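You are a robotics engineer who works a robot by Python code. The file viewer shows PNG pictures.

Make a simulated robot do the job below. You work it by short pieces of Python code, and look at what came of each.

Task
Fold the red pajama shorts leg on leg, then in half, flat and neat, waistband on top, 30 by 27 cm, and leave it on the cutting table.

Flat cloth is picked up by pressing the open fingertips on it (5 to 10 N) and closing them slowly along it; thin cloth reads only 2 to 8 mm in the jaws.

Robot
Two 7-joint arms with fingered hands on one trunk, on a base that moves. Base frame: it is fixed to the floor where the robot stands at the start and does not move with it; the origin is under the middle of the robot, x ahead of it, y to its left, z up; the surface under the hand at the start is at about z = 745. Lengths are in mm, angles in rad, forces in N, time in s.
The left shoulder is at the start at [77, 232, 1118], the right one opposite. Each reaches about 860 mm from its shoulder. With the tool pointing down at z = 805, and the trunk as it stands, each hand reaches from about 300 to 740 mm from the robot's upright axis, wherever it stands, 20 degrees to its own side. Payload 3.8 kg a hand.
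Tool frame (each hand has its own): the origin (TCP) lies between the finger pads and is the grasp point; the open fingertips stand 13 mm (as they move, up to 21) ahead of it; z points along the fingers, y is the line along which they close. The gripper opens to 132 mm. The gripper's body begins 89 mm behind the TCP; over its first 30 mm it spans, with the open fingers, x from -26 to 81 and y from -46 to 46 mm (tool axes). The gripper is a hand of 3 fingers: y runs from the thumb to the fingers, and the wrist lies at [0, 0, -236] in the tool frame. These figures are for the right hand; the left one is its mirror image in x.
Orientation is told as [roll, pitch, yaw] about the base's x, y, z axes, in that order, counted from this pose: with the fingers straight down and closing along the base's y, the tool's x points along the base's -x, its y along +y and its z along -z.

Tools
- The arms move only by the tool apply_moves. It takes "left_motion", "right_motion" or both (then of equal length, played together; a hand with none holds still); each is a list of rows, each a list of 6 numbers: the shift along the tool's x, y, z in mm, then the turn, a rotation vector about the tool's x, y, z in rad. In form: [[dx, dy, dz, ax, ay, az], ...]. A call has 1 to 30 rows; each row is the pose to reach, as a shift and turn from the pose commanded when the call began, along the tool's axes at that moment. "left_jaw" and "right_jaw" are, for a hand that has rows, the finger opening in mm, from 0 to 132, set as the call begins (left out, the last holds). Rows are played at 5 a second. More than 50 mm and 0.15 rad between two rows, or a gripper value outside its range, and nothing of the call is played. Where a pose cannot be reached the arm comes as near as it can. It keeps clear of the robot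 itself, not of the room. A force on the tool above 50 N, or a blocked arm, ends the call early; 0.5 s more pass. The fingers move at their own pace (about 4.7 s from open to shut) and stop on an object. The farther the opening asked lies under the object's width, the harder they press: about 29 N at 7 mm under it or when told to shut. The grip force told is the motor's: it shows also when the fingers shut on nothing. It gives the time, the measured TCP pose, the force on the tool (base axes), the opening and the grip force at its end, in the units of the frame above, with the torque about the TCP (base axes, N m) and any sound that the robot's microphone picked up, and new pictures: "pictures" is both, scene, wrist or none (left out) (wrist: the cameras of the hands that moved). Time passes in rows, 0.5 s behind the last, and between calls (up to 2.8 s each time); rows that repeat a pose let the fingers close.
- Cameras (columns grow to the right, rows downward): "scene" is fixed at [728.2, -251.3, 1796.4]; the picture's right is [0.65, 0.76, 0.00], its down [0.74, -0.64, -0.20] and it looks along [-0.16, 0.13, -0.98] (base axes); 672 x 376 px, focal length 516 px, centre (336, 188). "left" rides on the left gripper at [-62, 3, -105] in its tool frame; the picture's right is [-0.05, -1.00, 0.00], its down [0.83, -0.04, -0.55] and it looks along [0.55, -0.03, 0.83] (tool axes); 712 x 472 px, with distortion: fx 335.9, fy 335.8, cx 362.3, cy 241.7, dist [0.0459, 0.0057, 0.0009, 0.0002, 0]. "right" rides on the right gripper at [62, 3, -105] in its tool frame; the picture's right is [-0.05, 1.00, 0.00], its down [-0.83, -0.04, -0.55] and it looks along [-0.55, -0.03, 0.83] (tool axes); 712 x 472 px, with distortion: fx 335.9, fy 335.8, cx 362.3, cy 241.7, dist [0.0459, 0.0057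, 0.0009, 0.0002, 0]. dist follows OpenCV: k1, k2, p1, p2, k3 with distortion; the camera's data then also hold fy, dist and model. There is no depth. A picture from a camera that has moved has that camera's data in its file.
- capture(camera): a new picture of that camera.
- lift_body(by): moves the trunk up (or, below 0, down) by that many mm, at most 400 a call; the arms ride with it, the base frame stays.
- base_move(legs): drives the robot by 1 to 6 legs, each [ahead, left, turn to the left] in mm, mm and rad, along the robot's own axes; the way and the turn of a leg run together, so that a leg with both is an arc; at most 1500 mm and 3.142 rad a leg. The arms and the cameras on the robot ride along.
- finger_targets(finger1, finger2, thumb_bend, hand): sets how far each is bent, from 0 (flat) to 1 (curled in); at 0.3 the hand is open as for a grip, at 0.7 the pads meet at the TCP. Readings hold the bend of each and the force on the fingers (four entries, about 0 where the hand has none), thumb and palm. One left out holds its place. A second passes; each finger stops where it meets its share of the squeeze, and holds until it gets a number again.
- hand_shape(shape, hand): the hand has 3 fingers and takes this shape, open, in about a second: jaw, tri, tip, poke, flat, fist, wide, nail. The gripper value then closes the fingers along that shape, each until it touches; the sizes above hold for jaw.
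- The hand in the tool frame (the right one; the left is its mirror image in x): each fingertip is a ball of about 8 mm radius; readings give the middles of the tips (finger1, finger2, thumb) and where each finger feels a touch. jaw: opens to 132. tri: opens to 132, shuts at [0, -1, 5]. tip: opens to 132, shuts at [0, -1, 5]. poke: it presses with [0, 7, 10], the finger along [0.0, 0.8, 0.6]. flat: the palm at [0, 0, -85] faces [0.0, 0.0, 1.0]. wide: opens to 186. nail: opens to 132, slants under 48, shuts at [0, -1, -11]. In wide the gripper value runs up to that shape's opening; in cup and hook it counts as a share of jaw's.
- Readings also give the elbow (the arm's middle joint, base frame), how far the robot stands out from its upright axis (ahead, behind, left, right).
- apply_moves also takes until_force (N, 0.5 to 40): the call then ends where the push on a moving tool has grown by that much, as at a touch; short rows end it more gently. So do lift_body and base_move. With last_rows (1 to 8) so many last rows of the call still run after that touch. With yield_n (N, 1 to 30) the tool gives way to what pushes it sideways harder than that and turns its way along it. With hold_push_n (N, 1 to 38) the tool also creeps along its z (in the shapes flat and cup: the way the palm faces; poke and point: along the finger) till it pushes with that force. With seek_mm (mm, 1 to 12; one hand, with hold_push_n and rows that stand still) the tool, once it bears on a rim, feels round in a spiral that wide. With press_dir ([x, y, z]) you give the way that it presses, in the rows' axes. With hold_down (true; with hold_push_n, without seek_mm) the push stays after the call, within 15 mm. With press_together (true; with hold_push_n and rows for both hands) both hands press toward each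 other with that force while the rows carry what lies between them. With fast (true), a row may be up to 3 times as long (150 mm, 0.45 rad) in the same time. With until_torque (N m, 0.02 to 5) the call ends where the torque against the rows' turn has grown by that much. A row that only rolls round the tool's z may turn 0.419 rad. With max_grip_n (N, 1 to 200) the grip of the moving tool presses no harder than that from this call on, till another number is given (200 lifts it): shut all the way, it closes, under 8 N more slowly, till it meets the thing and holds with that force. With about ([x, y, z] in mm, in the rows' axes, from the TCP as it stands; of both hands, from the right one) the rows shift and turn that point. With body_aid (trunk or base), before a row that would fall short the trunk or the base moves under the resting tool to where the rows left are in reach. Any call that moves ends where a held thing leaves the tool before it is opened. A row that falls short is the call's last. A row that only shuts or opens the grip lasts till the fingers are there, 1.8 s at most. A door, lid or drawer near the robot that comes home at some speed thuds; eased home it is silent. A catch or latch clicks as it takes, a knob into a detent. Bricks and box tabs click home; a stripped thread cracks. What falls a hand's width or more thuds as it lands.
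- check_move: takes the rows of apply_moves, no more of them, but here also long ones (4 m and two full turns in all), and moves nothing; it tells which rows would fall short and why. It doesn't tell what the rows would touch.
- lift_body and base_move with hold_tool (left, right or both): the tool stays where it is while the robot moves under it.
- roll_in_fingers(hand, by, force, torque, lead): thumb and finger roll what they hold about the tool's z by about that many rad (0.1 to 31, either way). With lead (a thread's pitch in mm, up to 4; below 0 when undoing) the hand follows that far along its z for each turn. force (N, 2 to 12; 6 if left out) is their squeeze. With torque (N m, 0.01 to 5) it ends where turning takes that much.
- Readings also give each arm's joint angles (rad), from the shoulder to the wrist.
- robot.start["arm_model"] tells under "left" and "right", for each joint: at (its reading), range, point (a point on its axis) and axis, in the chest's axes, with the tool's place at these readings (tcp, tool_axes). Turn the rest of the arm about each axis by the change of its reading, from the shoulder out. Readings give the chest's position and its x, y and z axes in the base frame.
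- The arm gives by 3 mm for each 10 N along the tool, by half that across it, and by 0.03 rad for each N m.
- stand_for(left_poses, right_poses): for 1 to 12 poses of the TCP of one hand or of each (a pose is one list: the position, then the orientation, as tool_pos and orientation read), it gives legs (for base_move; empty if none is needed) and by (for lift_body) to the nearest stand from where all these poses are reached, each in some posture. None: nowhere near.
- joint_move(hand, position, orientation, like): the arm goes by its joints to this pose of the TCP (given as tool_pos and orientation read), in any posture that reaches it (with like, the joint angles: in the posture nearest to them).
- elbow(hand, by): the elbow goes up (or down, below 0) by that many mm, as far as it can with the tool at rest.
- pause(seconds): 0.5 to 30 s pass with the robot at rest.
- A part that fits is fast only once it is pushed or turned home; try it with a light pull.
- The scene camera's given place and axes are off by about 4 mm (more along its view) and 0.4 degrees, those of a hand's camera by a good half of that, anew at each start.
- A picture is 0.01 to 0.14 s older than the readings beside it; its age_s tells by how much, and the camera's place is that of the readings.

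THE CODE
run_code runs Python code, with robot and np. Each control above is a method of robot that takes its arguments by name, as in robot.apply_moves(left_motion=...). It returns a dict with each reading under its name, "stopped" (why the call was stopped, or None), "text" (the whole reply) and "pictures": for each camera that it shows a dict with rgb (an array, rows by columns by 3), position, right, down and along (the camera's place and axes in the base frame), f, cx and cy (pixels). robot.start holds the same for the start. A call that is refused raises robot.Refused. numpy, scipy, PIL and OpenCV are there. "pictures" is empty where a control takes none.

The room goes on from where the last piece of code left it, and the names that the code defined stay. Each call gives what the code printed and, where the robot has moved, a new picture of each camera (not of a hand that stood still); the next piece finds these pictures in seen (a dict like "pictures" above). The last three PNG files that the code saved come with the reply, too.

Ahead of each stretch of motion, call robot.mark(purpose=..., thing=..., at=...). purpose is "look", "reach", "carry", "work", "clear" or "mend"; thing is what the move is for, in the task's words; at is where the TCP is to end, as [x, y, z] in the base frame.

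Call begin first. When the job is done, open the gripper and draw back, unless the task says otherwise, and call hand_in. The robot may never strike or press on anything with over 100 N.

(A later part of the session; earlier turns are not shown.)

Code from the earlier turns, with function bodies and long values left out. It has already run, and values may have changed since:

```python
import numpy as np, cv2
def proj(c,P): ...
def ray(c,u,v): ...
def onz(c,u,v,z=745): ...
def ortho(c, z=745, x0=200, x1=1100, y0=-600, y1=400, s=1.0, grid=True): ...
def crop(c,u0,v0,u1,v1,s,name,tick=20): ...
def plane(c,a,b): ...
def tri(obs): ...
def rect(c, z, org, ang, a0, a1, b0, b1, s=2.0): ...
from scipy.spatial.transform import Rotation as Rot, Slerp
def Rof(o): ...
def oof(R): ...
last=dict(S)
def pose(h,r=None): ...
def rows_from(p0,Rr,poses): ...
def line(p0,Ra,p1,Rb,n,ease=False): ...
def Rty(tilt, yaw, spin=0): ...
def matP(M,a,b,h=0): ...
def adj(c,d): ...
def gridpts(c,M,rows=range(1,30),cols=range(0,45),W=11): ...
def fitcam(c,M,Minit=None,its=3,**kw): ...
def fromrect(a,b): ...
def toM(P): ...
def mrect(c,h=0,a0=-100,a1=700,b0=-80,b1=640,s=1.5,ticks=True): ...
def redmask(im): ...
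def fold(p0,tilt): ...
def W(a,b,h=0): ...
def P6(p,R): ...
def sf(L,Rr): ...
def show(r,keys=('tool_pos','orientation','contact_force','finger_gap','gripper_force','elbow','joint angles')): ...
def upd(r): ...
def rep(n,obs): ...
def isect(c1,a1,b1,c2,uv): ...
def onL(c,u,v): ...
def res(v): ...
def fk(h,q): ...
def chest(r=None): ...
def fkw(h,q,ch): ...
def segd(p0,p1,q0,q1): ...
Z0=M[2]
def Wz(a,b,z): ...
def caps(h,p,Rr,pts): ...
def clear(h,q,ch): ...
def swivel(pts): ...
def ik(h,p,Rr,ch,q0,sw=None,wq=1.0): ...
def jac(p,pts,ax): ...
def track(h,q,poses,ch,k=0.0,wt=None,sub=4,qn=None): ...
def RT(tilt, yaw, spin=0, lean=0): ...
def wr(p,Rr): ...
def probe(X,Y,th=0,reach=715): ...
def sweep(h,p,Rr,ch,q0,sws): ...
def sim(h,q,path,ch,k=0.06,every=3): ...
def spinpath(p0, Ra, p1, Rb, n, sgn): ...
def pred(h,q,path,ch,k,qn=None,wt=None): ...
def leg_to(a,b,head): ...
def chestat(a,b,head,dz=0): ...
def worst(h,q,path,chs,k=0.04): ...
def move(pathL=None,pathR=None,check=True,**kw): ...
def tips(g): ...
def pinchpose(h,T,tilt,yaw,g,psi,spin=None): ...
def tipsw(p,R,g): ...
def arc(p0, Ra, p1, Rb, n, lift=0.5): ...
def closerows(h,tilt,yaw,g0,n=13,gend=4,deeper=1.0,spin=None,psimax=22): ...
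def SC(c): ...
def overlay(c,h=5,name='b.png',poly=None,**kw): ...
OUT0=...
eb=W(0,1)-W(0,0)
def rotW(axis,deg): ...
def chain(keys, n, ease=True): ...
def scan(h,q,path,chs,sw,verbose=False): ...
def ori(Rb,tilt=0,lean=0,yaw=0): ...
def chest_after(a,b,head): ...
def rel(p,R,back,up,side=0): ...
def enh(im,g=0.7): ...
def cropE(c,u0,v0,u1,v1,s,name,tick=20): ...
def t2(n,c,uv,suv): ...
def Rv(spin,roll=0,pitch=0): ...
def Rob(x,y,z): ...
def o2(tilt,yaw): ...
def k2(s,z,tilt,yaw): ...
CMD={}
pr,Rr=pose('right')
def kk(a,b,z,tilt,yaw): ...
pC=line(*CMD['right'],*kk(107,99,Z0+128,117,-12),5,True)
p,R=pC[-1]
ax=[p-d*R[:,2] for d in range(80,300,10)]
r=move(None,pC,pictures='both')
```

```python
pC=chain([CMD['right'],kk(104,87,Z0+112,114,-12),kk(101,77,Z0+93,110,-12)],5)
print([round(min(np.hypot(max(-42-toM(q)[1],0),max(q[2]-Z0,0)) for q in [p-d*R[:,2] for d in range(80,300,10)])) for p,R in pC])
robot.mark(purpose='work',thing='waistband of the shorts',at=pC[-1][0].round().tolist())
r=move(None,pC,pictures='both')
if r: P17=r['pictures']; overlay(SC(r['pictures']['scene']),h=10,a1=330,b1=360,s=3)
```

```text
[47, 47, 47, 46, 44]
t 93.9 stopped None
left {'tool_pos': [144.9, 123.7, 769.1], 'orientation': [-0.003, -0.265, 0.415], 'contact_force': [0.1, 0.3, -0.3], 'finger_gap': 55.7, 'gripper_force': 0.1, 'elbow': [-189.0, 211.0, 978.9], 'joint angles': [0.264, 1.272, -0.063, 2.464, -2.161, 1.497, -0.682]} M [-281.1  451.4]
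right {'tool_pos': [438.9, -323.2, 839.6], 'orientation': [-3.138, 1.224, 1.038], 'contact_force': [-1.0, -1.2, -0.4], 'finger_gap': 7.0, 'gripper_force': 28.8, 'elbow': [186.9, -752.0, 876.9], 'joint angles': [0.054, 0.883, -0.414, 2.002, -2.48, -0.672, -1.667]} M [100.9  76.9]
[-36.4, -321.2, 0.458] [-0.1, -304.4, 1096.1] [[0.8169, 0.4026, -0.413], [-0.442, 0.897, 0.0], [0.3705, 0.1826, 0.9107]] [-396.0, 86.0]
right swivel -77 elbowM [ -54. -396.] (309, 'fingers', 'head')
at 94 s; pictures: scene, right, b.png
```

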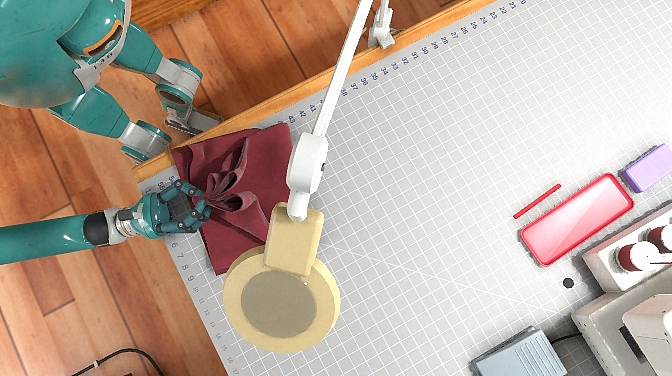

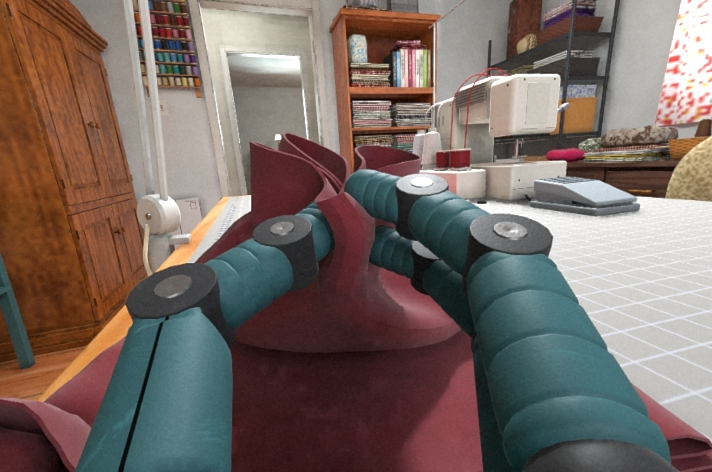

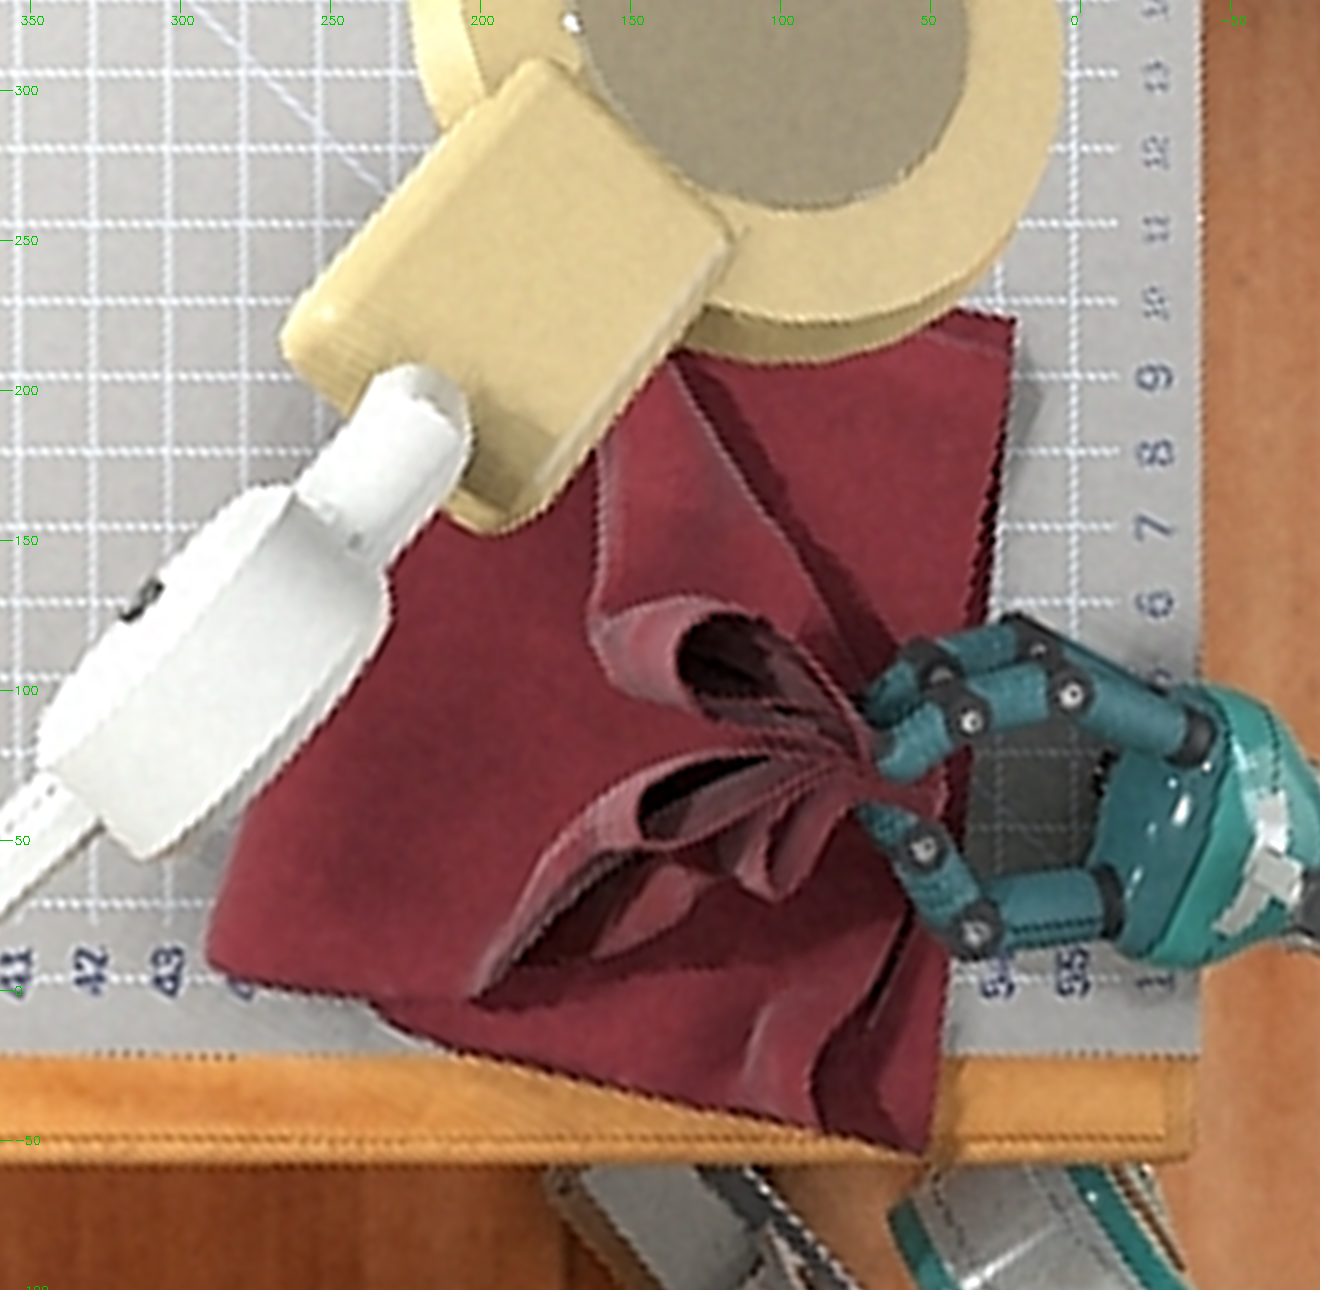

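```python
sN=SC(P17['scene']); rN=P17['right']
cropE(P17['scene'],160,110,310,280,7,'a.png',10)
cropE(rN,180,100,480,380,4,'b.png')
def suv(a,b,h=10): return tuple(proj(sN,W(a,b,h)))
t2('near inner tip',rN,(285,134),suv(58,146))
t2('near outer tip',rN,(251,141),suv(31,100))
t2('far tip',rN,(419,157),suv(122,128))
t2('far inner',rN,(356,147),suv(95,128))
t2('apex top',rN,(330,194),suv(68,70))
```

```text
near inner tip [ 88.8 153.4] h 129.1 [4.9 4.9]
near outer tip [ 67.5 111.8] h 124.5 [0.9 0.9]
far tip [149.9 135. ] h 115.9 [2.8 2.8]
far inner [121.4 137.4] h 121.3 [3.2 3.2]
apex top [93.3 82.9] h 103.6 [2. 2.]
at 94 s; pictures: a.png, b.png
```

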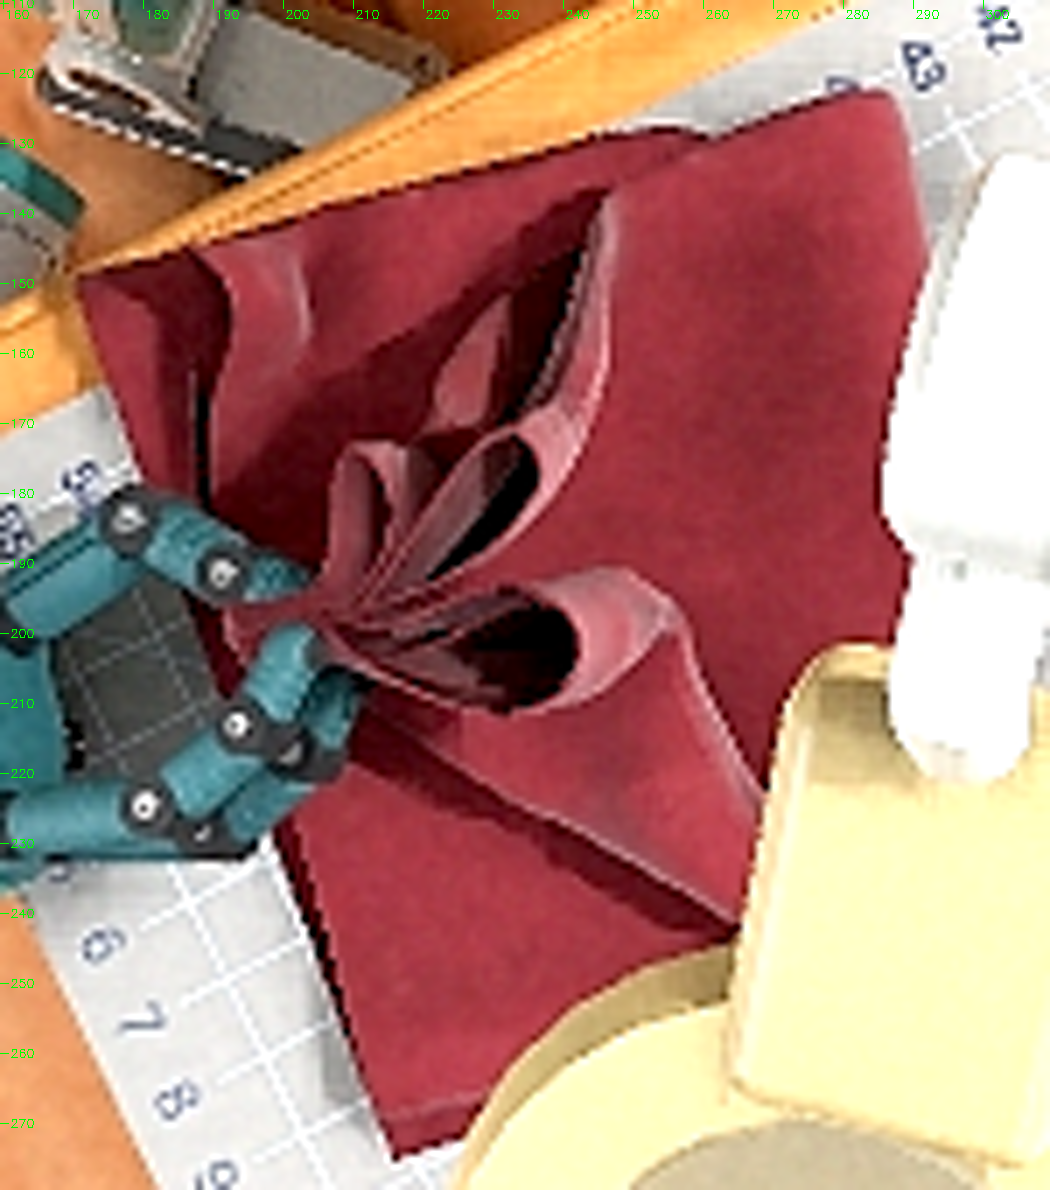

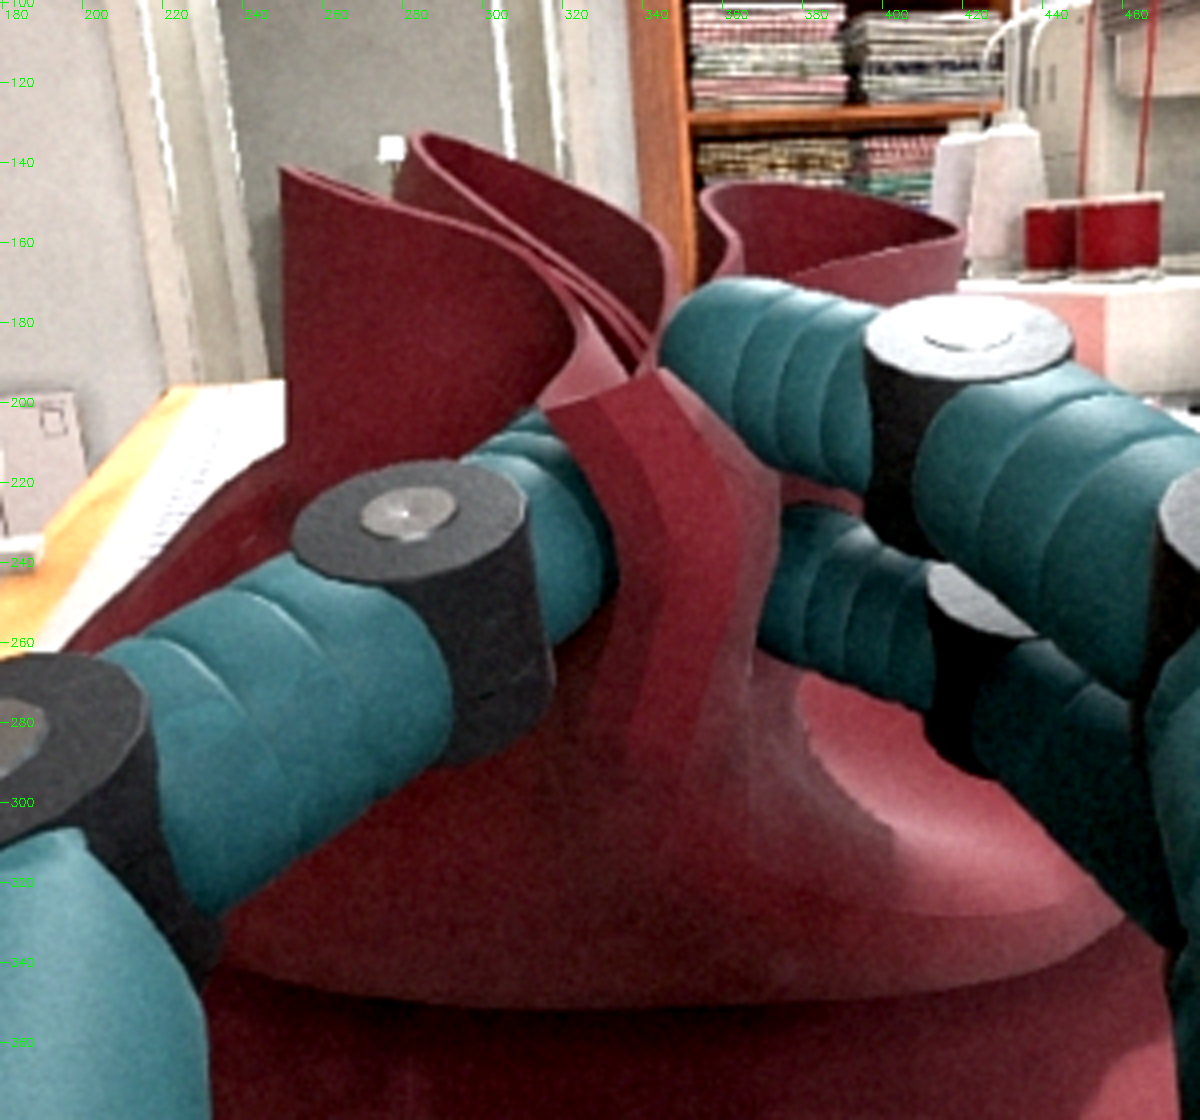

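```python
pl,Rl=pose('left'); wl=(Wz(114,208,Z0+102),RT(52,-92))
pL=chain([(pl,Rl),(Wz(-170,340,835),RT(22,0)),(Wz(-20,255,870),RT(38,-50)),(Wz(75,222,862),RT(48,-82)),wl],23)
print(max(np.linalg.norm(Rot.from_matrix(pL[i][1].T@pL[i+1][1]).as_rotvec()) for i in range(22)),max(np.linalg.norm(pL[i][0]-pL[i+1][0]) for i in range(22)))
mn=1e9
for sw in(55,80,105):
    o=scan('left',last['left_joint angles'],pL,[chest()]*23,sw,sw==80); print(sw,o[1:]); mn=min(mn,o[1][0])
print(robot.check_move(left_motion=rows_from(pl,Rl,pL))['text'])
```

```text
0.1357424582325815 26.754273531039086
55 ((56, 'fore', 'post'), np.float64(20.7), 184)
    [-274.  442.] 775 el [-619.  473.] 986 wr [-327.  409.] 1003 (157, 'cam', 'clamp') [ 0.31  1.3  -0.1   2.48 -2.14  1.48 -0.68]
    [-265.  431.] 782 el [-609.  476.] 977 wr [-320.  407.] 1008 (153, 'cam', 'clamp') [ 0.36  1.27 -0.11  2.48 -2.12  1.52 -0.73]
    [-255.  419.] 790 el [-596.  478.] 966 wr [-310.  404.] 1015 (150, 'cam', 'clamp') [ 0.42  1.23 -0.13  2.48 -2.09  1.56 -0.78]
    [-243.  406.] 798 el [-579.  481.] 955 wr [-299.  399.] 1022 (148, 'cam', 'post') [ 0.5   1.19 -0.16  2.48 -2.07  1.6  -0.83]
    [-229.  392.] 807 el [-559.  484.] 945 wr [-287.  392.] 1029 (146, 'cam', 'post') [ 0.57  1.14 -0.19  2.48 -2.05  1.65 -0.87]
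    [-214.  378.] 815 el [-536.  487.] 936 wr [-274.  384.] 1037 (146, 'cam', 'post') [ 0.65  1.1  -0.23  2.48 -2.04  1.69 -0.91]
    [-198.  363.] 823 el [-512.  490.] 931 wr [-261.  373.] 1044 (151, 'cam', 'post') [ 0.74  1.05 -0.28  2.48 -2.03  1.72 -0.94]
    [-181.  349.] 831 el [-489.  494.] 931 wr [-249.  362.] 1051 (159, 'cam', 'post') [ 0.82  1.02 -0.34  2.48 -2.03  1.72 -0.97]
    [-163.  334.] 838 el [-473.  501.] 941 wr [-240.  353.] 1056 (168, 'fingers', 'clamp') [ 0.9   1.04 -0.42  2.48 -2.01  1.66 -1.  ]
    [-143.  320.] 845 el [-466.  516.] 975 wr [-234.  348.] 1059 (177, 'fingers', 'post') [ 1.01  1.12 -0.55  2.48 -1.97  1.49 -1.04]
    [-121.  307.] 852 el [-455.  531.] 1024 wr [-224.  345.] 1061 (179, 'hand', 'post') [ 1.2   1.23 -0.77  2.47 -1.92  1.27 -1.08]
    [-99. 294.] 858 el [-437.  532.] 1027 wr [-203.  349.] 1063 (171, 'hand', 'post') [ 1.26  1.2  -0.82  2.4  -1.87  1.2  -1.22]
    [-76. 281.] 864 el [-418.  531.] 1029 wr [-180.  354.] 1063 (153, 'fore', 'post') [ 1.32  1.16 -0.87  2.32 -1.8   1.14 -1.38]
    [-53. 270.] 868 el [-398.  529.] 1030 wr [-154.  359.] 1062 (133, 'fore', 'post') [ 1.38  1.11 -0.91  2.23 -1.72  1.09 -1.55]
    [-30. 259.] 870 el [-377.  525.] 1030 wr [-126.  364.] 1058 (114, 'fore', 'post') [ 1.43  1.05 -0.96  2.12 -1.63  1.04 -1.74]
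    [ -8. 250.] 870 el [-354.  519.] 1030 wr [-94. 372.] 1053 (92, 'fore', 'post') [ 1.48  0.99 -1.    2.   -1.5   1.02 -1.96]
    [ 14. 242.] 869 el [-328.  510.] 1029 wr [-59. 381.] 1045 (71, 'fore', 'post') [ 1.53  0.92 -1.04  1.84 -1.36  1.03 -2.2 ]
    [ 35. 235.] 867 el [-300.  498.] 1029 wr [-22. 388.] 1037 (54, 'fore', 'post') [ 1.58  0.84 -1.08  1.67 -1.22  1.08 -2.43]
    [ 55. 229.] 865 el [-272.  481.] 1029 wr [ 14. 393.] 1029 (44, 'fore', 'post') [ 1.62  0.74 -1.11  1.49 -1.11  1.14 -2.63]
    [ 73. 223.] 862 el [-244.  461.] 1029 wr [ 47. 396.] 1021 (42, 'fore', 'post') [ 1.66  0.65 -1.13  1.31 -1.02  1.23 -2.82]
    [ 89. 217.] 859 el [-220.  440.] 1030 wr [ 75. 396.] 1012 (46, 'fore', 'post') [ 1.7   0.55 -1.15  1.13 -0.96  1.31 -2.95]
    [103. 212.] 853 el [-203.  404.] 993 wr [ 96. 393.] 1005 (65, 'fore', 'post') [ 1.6   0.39 -0.85  0.97 -1.22  1.51 -2.97]
    [114. 208.] 848 el [-193.  380.] 976 wr [104. 386.] 1003 (82, 'fore', 'post') [ 1.56  0.29 -0.66  0.92 -1.41  1.62 -2.97]
80 ((42, 'fore', 'post'), np.float64(21.3), 190)
105 ((37, 'fore', 'post'), np.float64(22.3), 195)
left hand would fall short: row 3, 4, 5, 6, 7, 8, 9, 10, 23 (row 3: joint 4 at its end (1 is at the shoulder); short by 15.0 mm and 0.052 rad; another posture of the arm reaches the last pose; with body_aid the robot looks for a place from which the rows are in reach)
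left fingertips at the last pose, as now bent (base frame): [[511.0, -218.0, 855.0], [515.0, -203.0, 836.0], [443.0, -192.0, 846.0]]
at 94 s; pictures: scene
```

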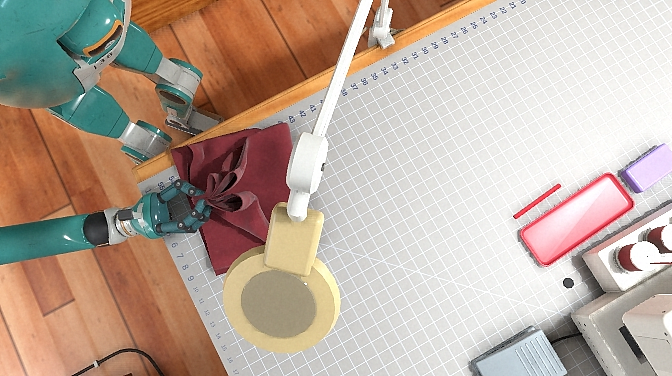

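```python
wl=(Wz(114,208,Z0+102),RT(52,-92,180)); sl=Slerp([0,1],Rot.from_matrix([Rl,wl[1]]))
pL=chain([(pl,Rl),(Wz(-150,372,815),sl(0.15).as_matrix()),(Wz(-10,275,865),sl(0.55).as_matrix()),(Wz(78,226,862),sl(0.88).as_matrix()),wl],18)
print(max(np.linalg.norm(Rot.from_matrix(pL[i][1].T@pL[i+1][1]).as_rotvec()) for i in range(17)),max(np.linalg.norm(pL[i][0]-pL[i+1][0]) for i in range(17)))
mn=1e9
for sw in(55,80,105):
    o=scan('left',last['left_joint angles'],pL,[chest()]*18,sw); print(sw,o); mn=min(mn,o[1][0])
if mn>20:
    robot.mark(purpose='reach',thing='ends of the waistband',at=wl[0].round().tolist())
    r=move(pL,None,left_jaw=0,pictures='both')
    if r: P18=r['pictures']; print(r['left_fingertips']); cropE(P18['left'],0,0,712,472,2,'a.png',50)
```

```text
0.1407648009119771 33.444235507632136
55 (array([ 1.6461051 ,  0.26267898, -0.76354438,  0.72413566, -1.29343959,
        1.62678625,  0.01475317]), (60, 'fore', 'post'), np.float64(0.0), 197)
80 (array([ 1.76298678,  0.34852079, -1.17606422,  0.72943103, -0.88706238,
        1.48190695, -0.06003646]), (45, 'fore', 'post'), np.float64(0.0), 197)
105 (array([ 1.90475843,  0.37672804, -1.59711028,  0.73140435, -0.46443129,
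        1.3783232 , -0.19001806]), (41, 'fore', 'post'), np.float64(0.1), 197)
t 98.0 stopped None
left {'tool_pos': [479.9, -198.1, 849.0], 'orientation': [0.005, 0.911, 1.325], 'contact_force': [-0.8, -0.1, 0.3], 'finger_gap': 0.0, 'gripper_force': 2.6, 'elbow': [229.9, 22.1, 997.0], 'joint angles': [1.651, 0.26, -0.759, 0.717, -1.293, 1.634, 0.014]} M [114.5 207.9]
right {'tool_pos': [438.7, -323.3, 839.5], 'orientation': [-3.138, 1.224, 1.038], 'contact_force': [-1.2, -1.3, -0.4], 'finger_gap': 7.0, 'gripper_force': 29.2, 'elbow': [187.0, -751.9, 876.0], 'joint angles': [0.052, 0.883, -0.41, 2.007, -2.48, -0.67, -1.669]} M [100.8  76.8]
[-36.4, -321.2, 0.458] [0.4, -304.2, 1095.1] [[0.816, 0.4022, -0.4152], [-0.442, 0.897, 0.0], [0.3724, 0.1835, 0.9098]] [-396.0, 86.0]
left swivel 55 elbowM [-177.  370.] (83, 'fore', 'post')
[[-11.9, 3.1, 4.9], [11.8, 3.9, 5.0], [-0.2, -3.6, 1.9]]
at 98 s; pictures: scene, left, a.png
```

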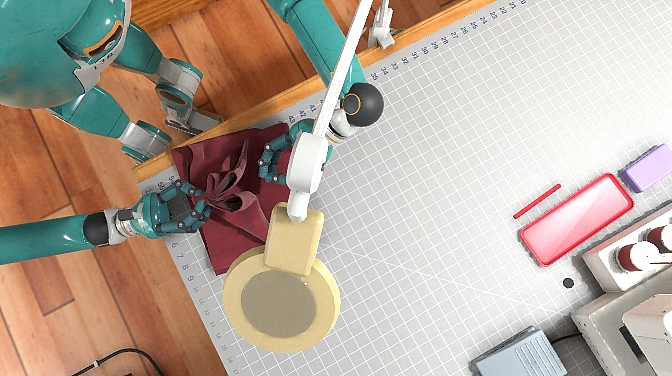

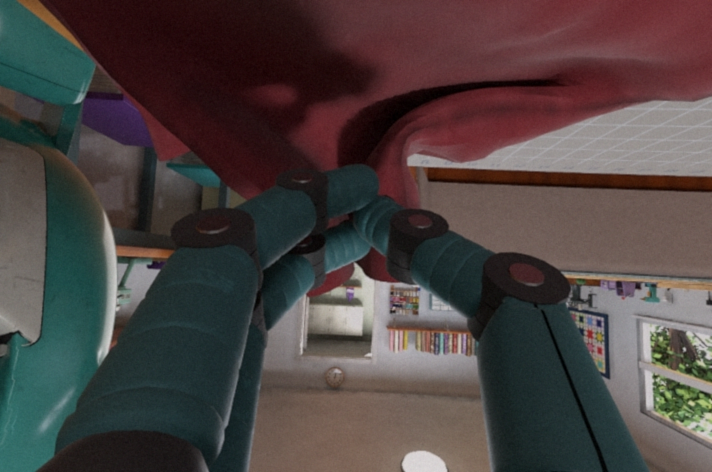

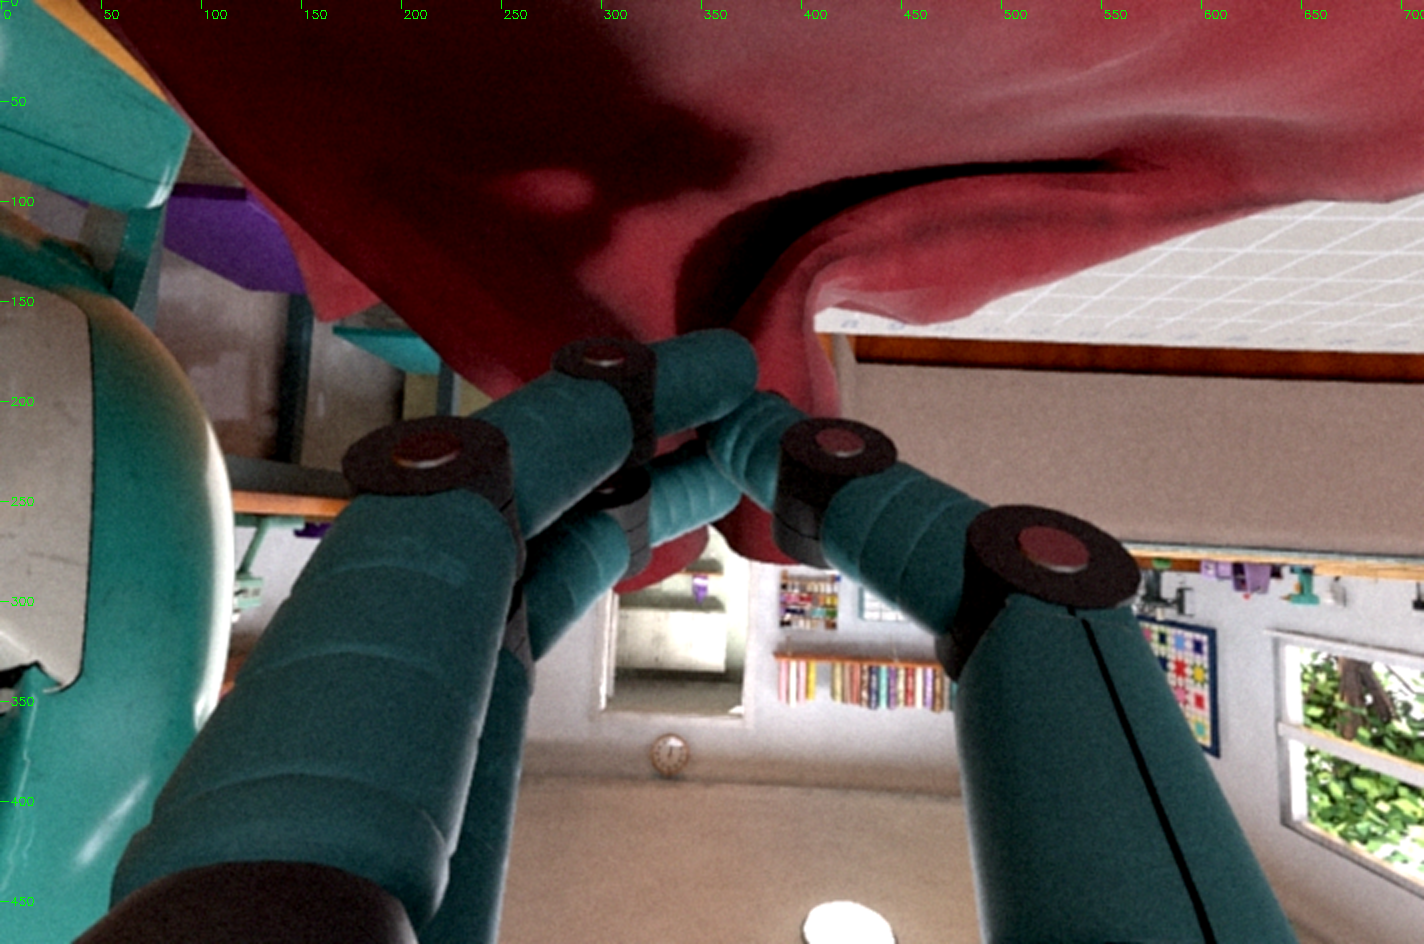

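```python
c=P18['left']
def onb(c,u,v,b):
    o=np.array(c['position']); d=ray(c,u,v); t=(b-toM(o)[1])/(d@eb); q=o+t*d; return toM(q).round(1),round(q[2]-Z0,1)
for uv,b in(((356,262),138),((340,160),155),((372,170),160),((403,180),160),((305,297),153),((450,95),168)): print(uv,onb(c,*uv,b))
p1=(Wz(109,165,Z0+95),RT(52,-96,180)); p2=(Wz(109,140,Z0+92),RT(52,-100,180)); p3=(Wz(110,122,Z0+90),RT(52,-104,180))
pIn=chain([CMD['left'],p1,p2],7); pOp=line(*p2,*p3,16)
print(robot.check_move(left_motion=rows_from(*CMD['left'],pIn+pOp))['text'])
robot.mark(purpose='work',thing='ends of the waistband',at=p2[0].round().tolist())
r=move(pIn,None,pictures='both')
if r: cropE(r['pictures']['scene'],160,110,310,280,7,'a.png',10); cropE(robot.capture(camera='right')['pictures']['right'],130,60,580,380,2.8,'b.png')
```

```text
(356, 262) (array([112.1, 138. ]), np.float64(115.0))
(340, 160) (array([101.7, 155. ]), np.float64(62.0))
(372, 170) (array([118.7, 160. ]), np.float64(68.0))
(403, 180) (array([134.6, 160. ]), np.float64(72.6))
(305, 297) (array([ 86.9, 153. ]), np.float64(134.3))
(450, 95) (array([155.1, 168. ]), np.float64(31.9))
every row is in reach
left fingertips at the last pose, as now bent (base frame): [[456.0, -277.0, 824.0], [449.0, -289.0, 843.0], [460.0, -284.0, 836.0]]
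t 99.8 stopped None
left {'tool_pos': [459.9, -263.2, 839.0], 'orientation': [0.005, 0.911, 1.185], 'contact_force': [-0.6, 0.2, 0.5], 'finger_gap': 0.0, 'gripper_force': 29.3, 'elbow': [240.9, -22.1, 998.0], 'joint angles': [1.684, 0.127, -0.805, 0.661, -1.3, 1.644, -0.037]} M [108.7 140. ]
right {'tool_pos': [438.8, -323.5, 839.2], 'orientation': [-3.138, 1.224, 1.038], 'contact_force': [-1.2, -1.4, -0.4], 'finger_gap': 7.0, 'gripper_force': 29.1, 'elbow': [187.0, -751.9, 876.0], 'joint angles': [0.052, 0.883, -0.41, 2.005, -2.48, -0.67, -1.667]} M [100.9  76.6]
[-36.4, -321.2, 0.458] [0.5, -304.3, 1095.0] [[0.816, 0.4022, -0.4152], [-0.442, 0.897, 0.0001], [0.3725, 0.1834, 0.9097]] [-396.0, 86.0]
left swivel 55 elbowM [-156.  329.] (137, 'fore', 'post')
at 100 s; pictures: scene, left, a.png, b.png
```

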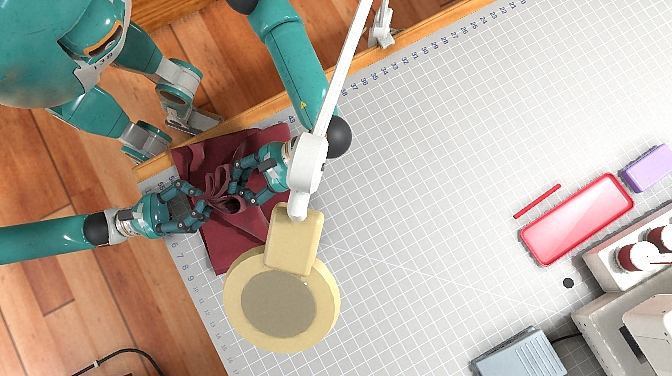

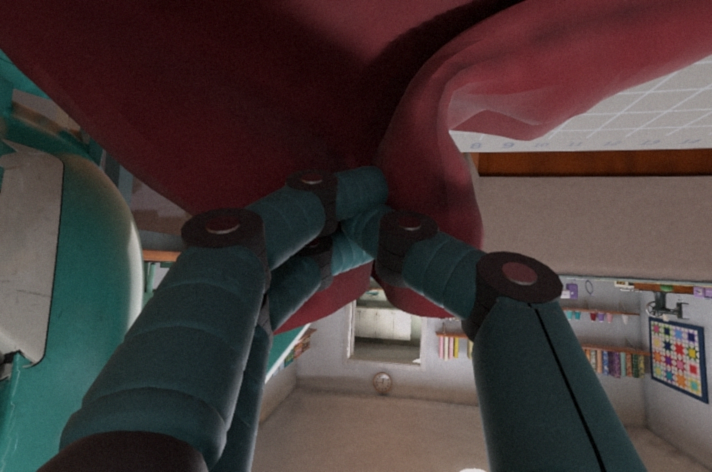

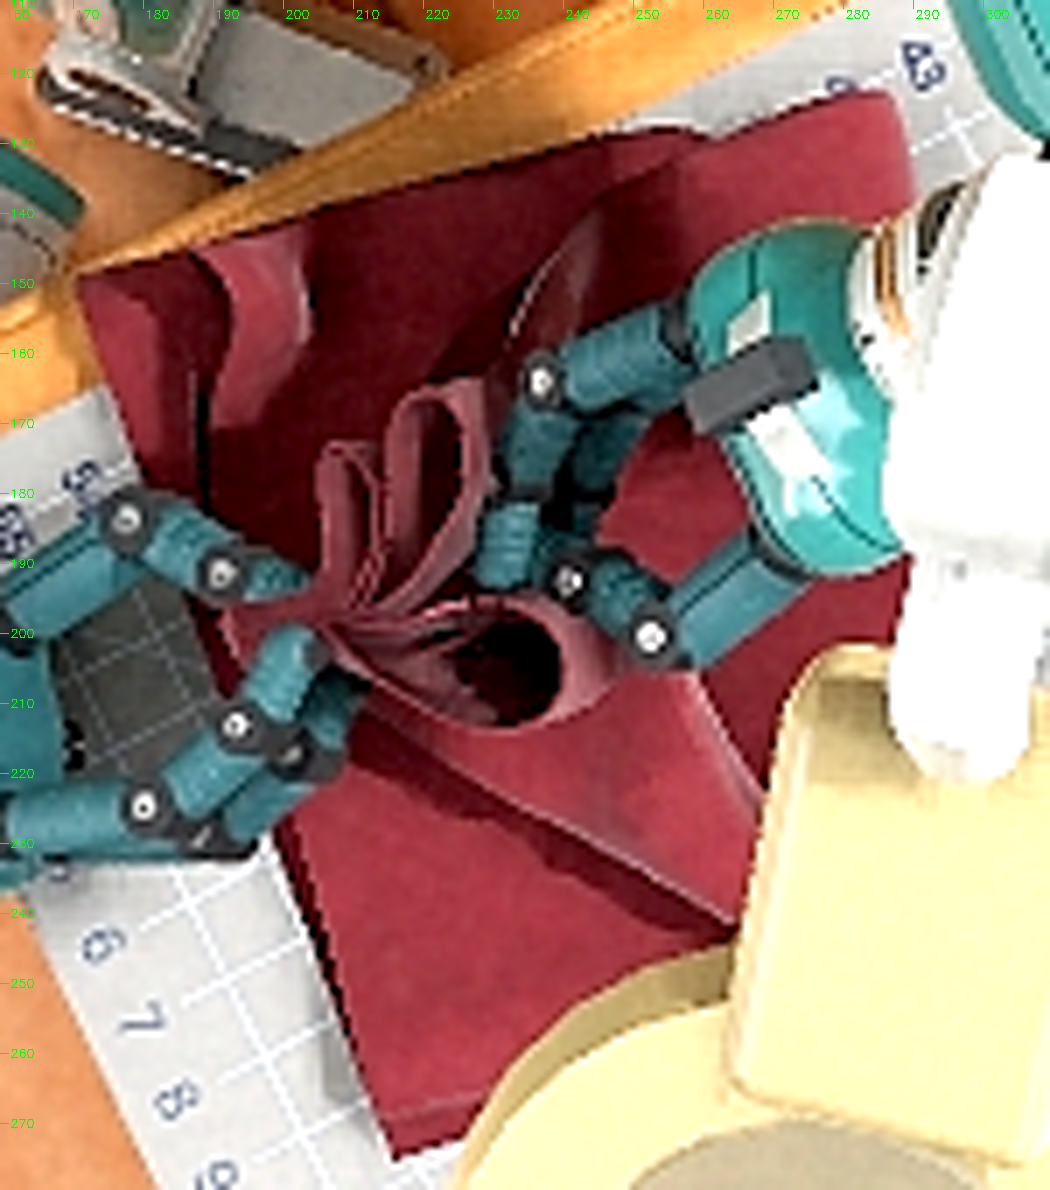

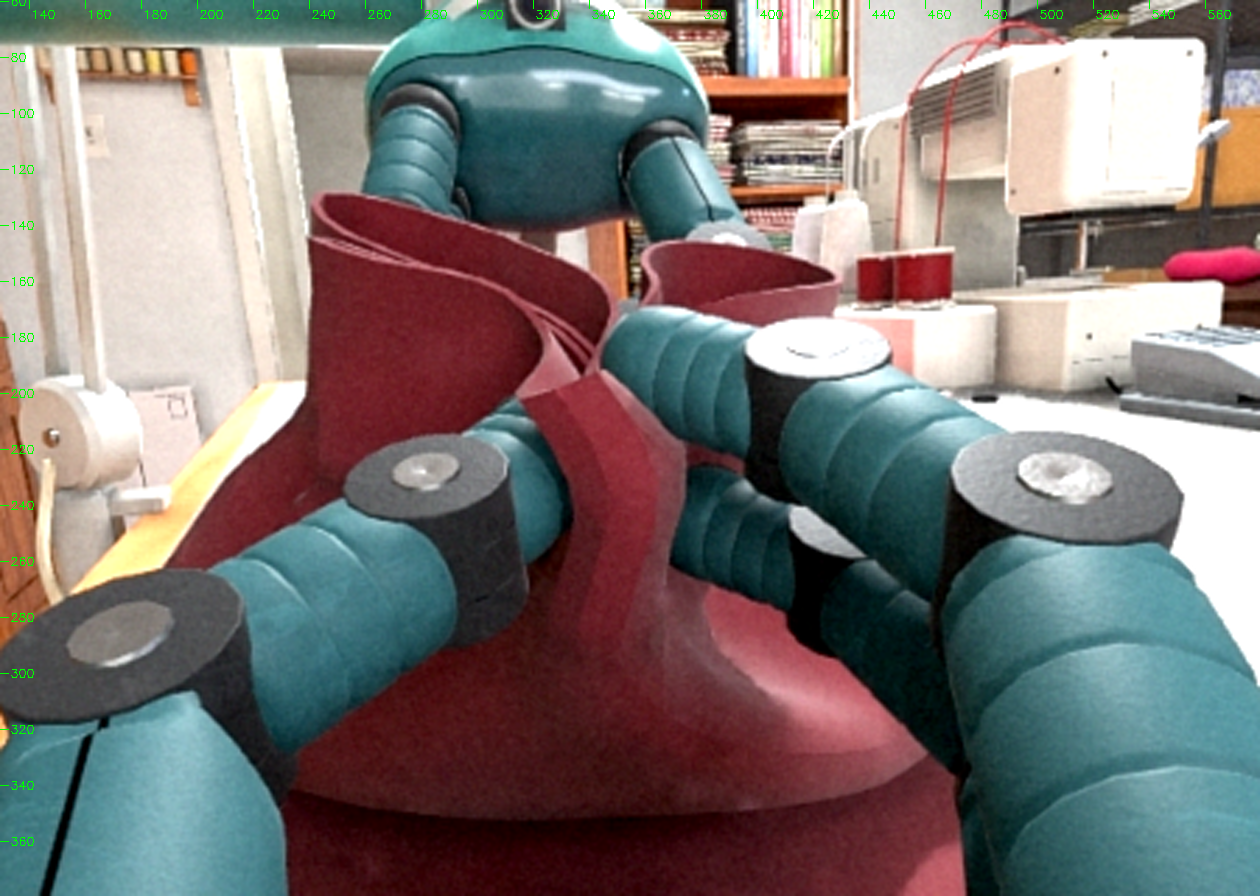

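```python
p3=(Wz(113,119,Z0+90),RT(52,-104,180))
pOp=line(*CMD['left'],Wz(111,126,Z0+91),RT(52,-102,180),5)+line(Wz(111,126,Z0+91),RT(52,-102,180),*p3,11)
robot.mark(purpose='work',thing='ends of the waistband',at=p3[0].round().tolist())
r=move(pOp,None,left_jaw=84,pictures='both')
if r: print(r['left_fingertips']); cropE(r['pictures']['scene'],160,110,310,280,7,'a.png',10); cropE(robot.capture(camera='right')['pictures']['right'],130,60,580,380,2.8,'b.png')
```

```text
t 103.3 stopped None
left {'tool_pos': [460.0, -284.1, 837.7], 'orientation': [0.004, 0.906, 1.122], 'contact_force': [-0.8, 0.4, 0.3], 'finger_gap': 82.9, 'gripper_force': 0.1, 'elbow': [250.1, -59.0, 1015.1], 'joint angles': [1.761, 0.024, -0.819, 0.471, -1.299, 1.681, -0.145]} M [113.3 119.6]
right {'tool_pos': [438.8, -323.4, 839.3], 'orientation': [-3.138, 1.224, 1.038], 'contact_force': [-1.2, -1.6, -0.4], 'finger_gap': 7.0, 'gripper_force': 28.3, 'elbow': [187.0, -751.9, 876.0], 'joint angles': [0.054, 0.883, -0.41, 2.005, -2.48, -0.67, -1.667]} M [100.9  76.7]
[-36.4, -321.2, 0.458] [0.4, -304.2, 1095.0] [[0.8161, 0.4021, -0.4152], [-0.442, 0.897, 0.0], [0.3724, 0.1835, 0.9097]] [-396.0, 86.0]
left swivel 56 elbowM [-140.  295.] (165, 'fore', 'post')
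[[-12.4, 49.1, 5.4], [12.1, 49.7, 5.2], [-0.3, -50.7, 4.5]]
at 103 s; pictures: scene, left, a.png, b.png
```

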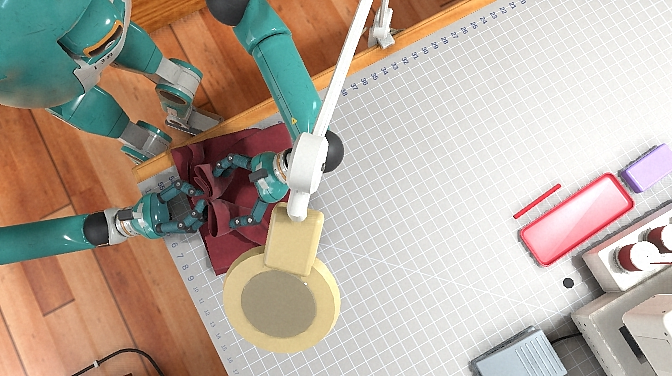

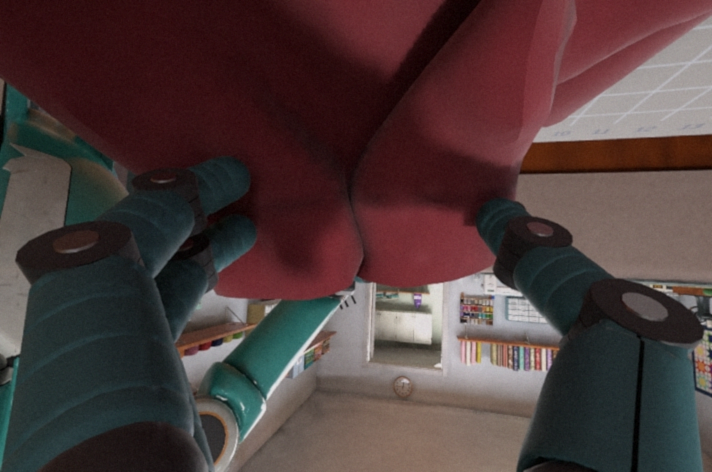

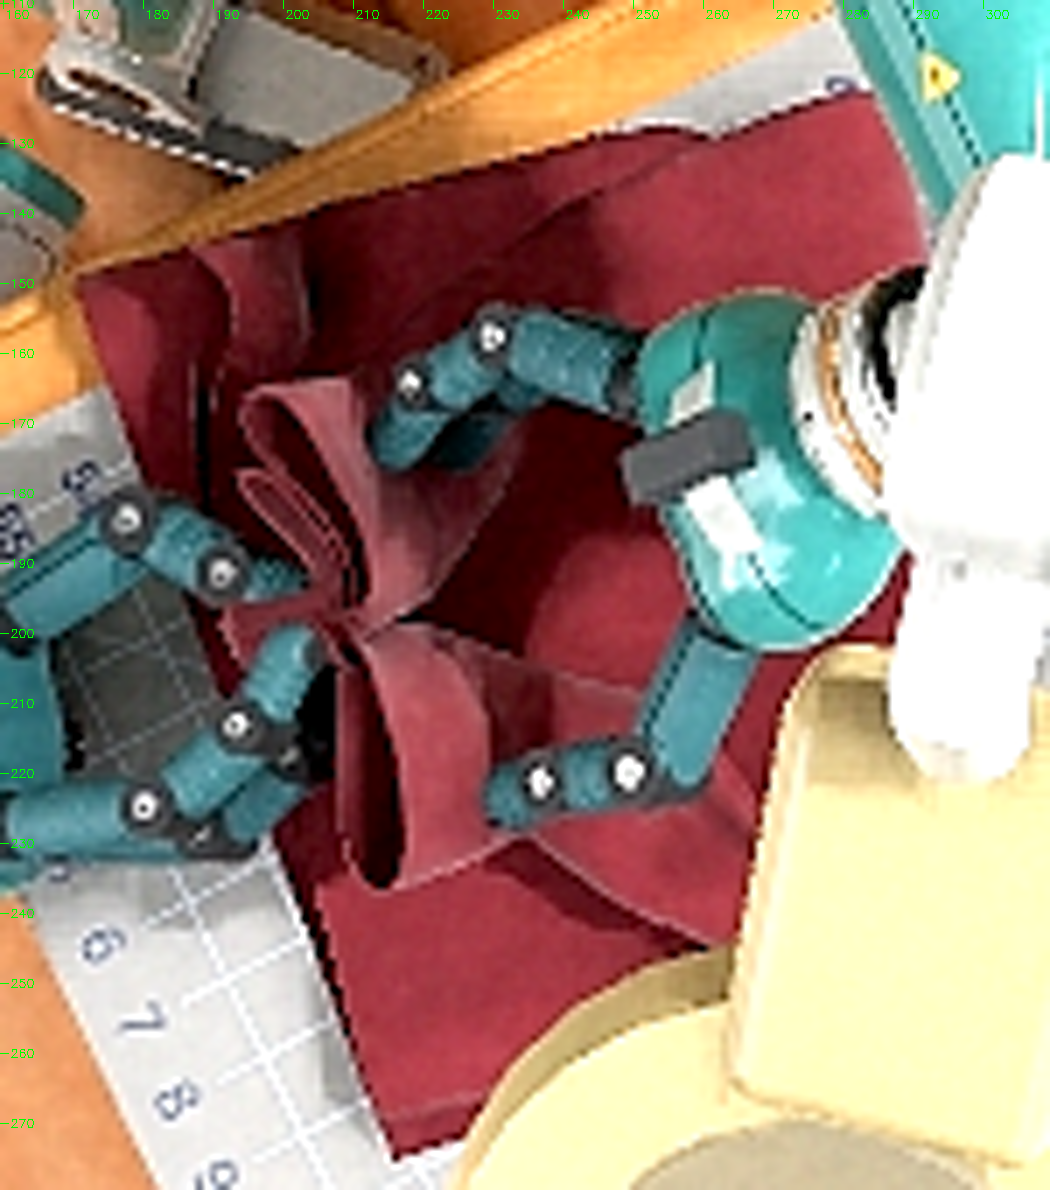

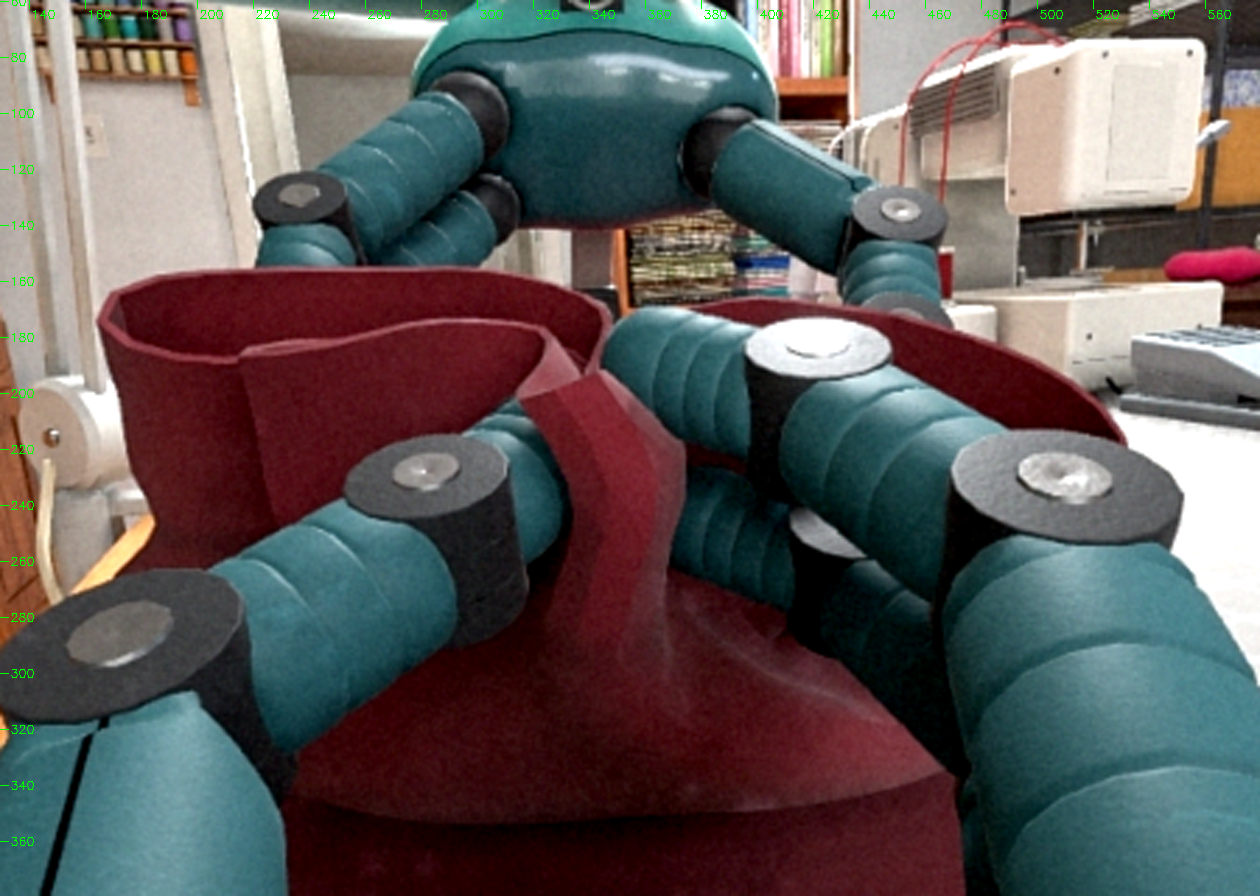

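```python
import inspect
from PIL import Image
P={k:robot.capture(camera=k)['pictures'][k] for k in ['scene','left','right']}
for k in P: Image.fromarray(P[k]['rgb']).resize((P[k]['rgb'].shape[1]*2,P[k]['rgb'].shape[0]*2),Image.LANCZOS).save(k+'_c.png')
```

```text
at 103 s; pictures: scene_c.png, left_c.png, right_c.png
```

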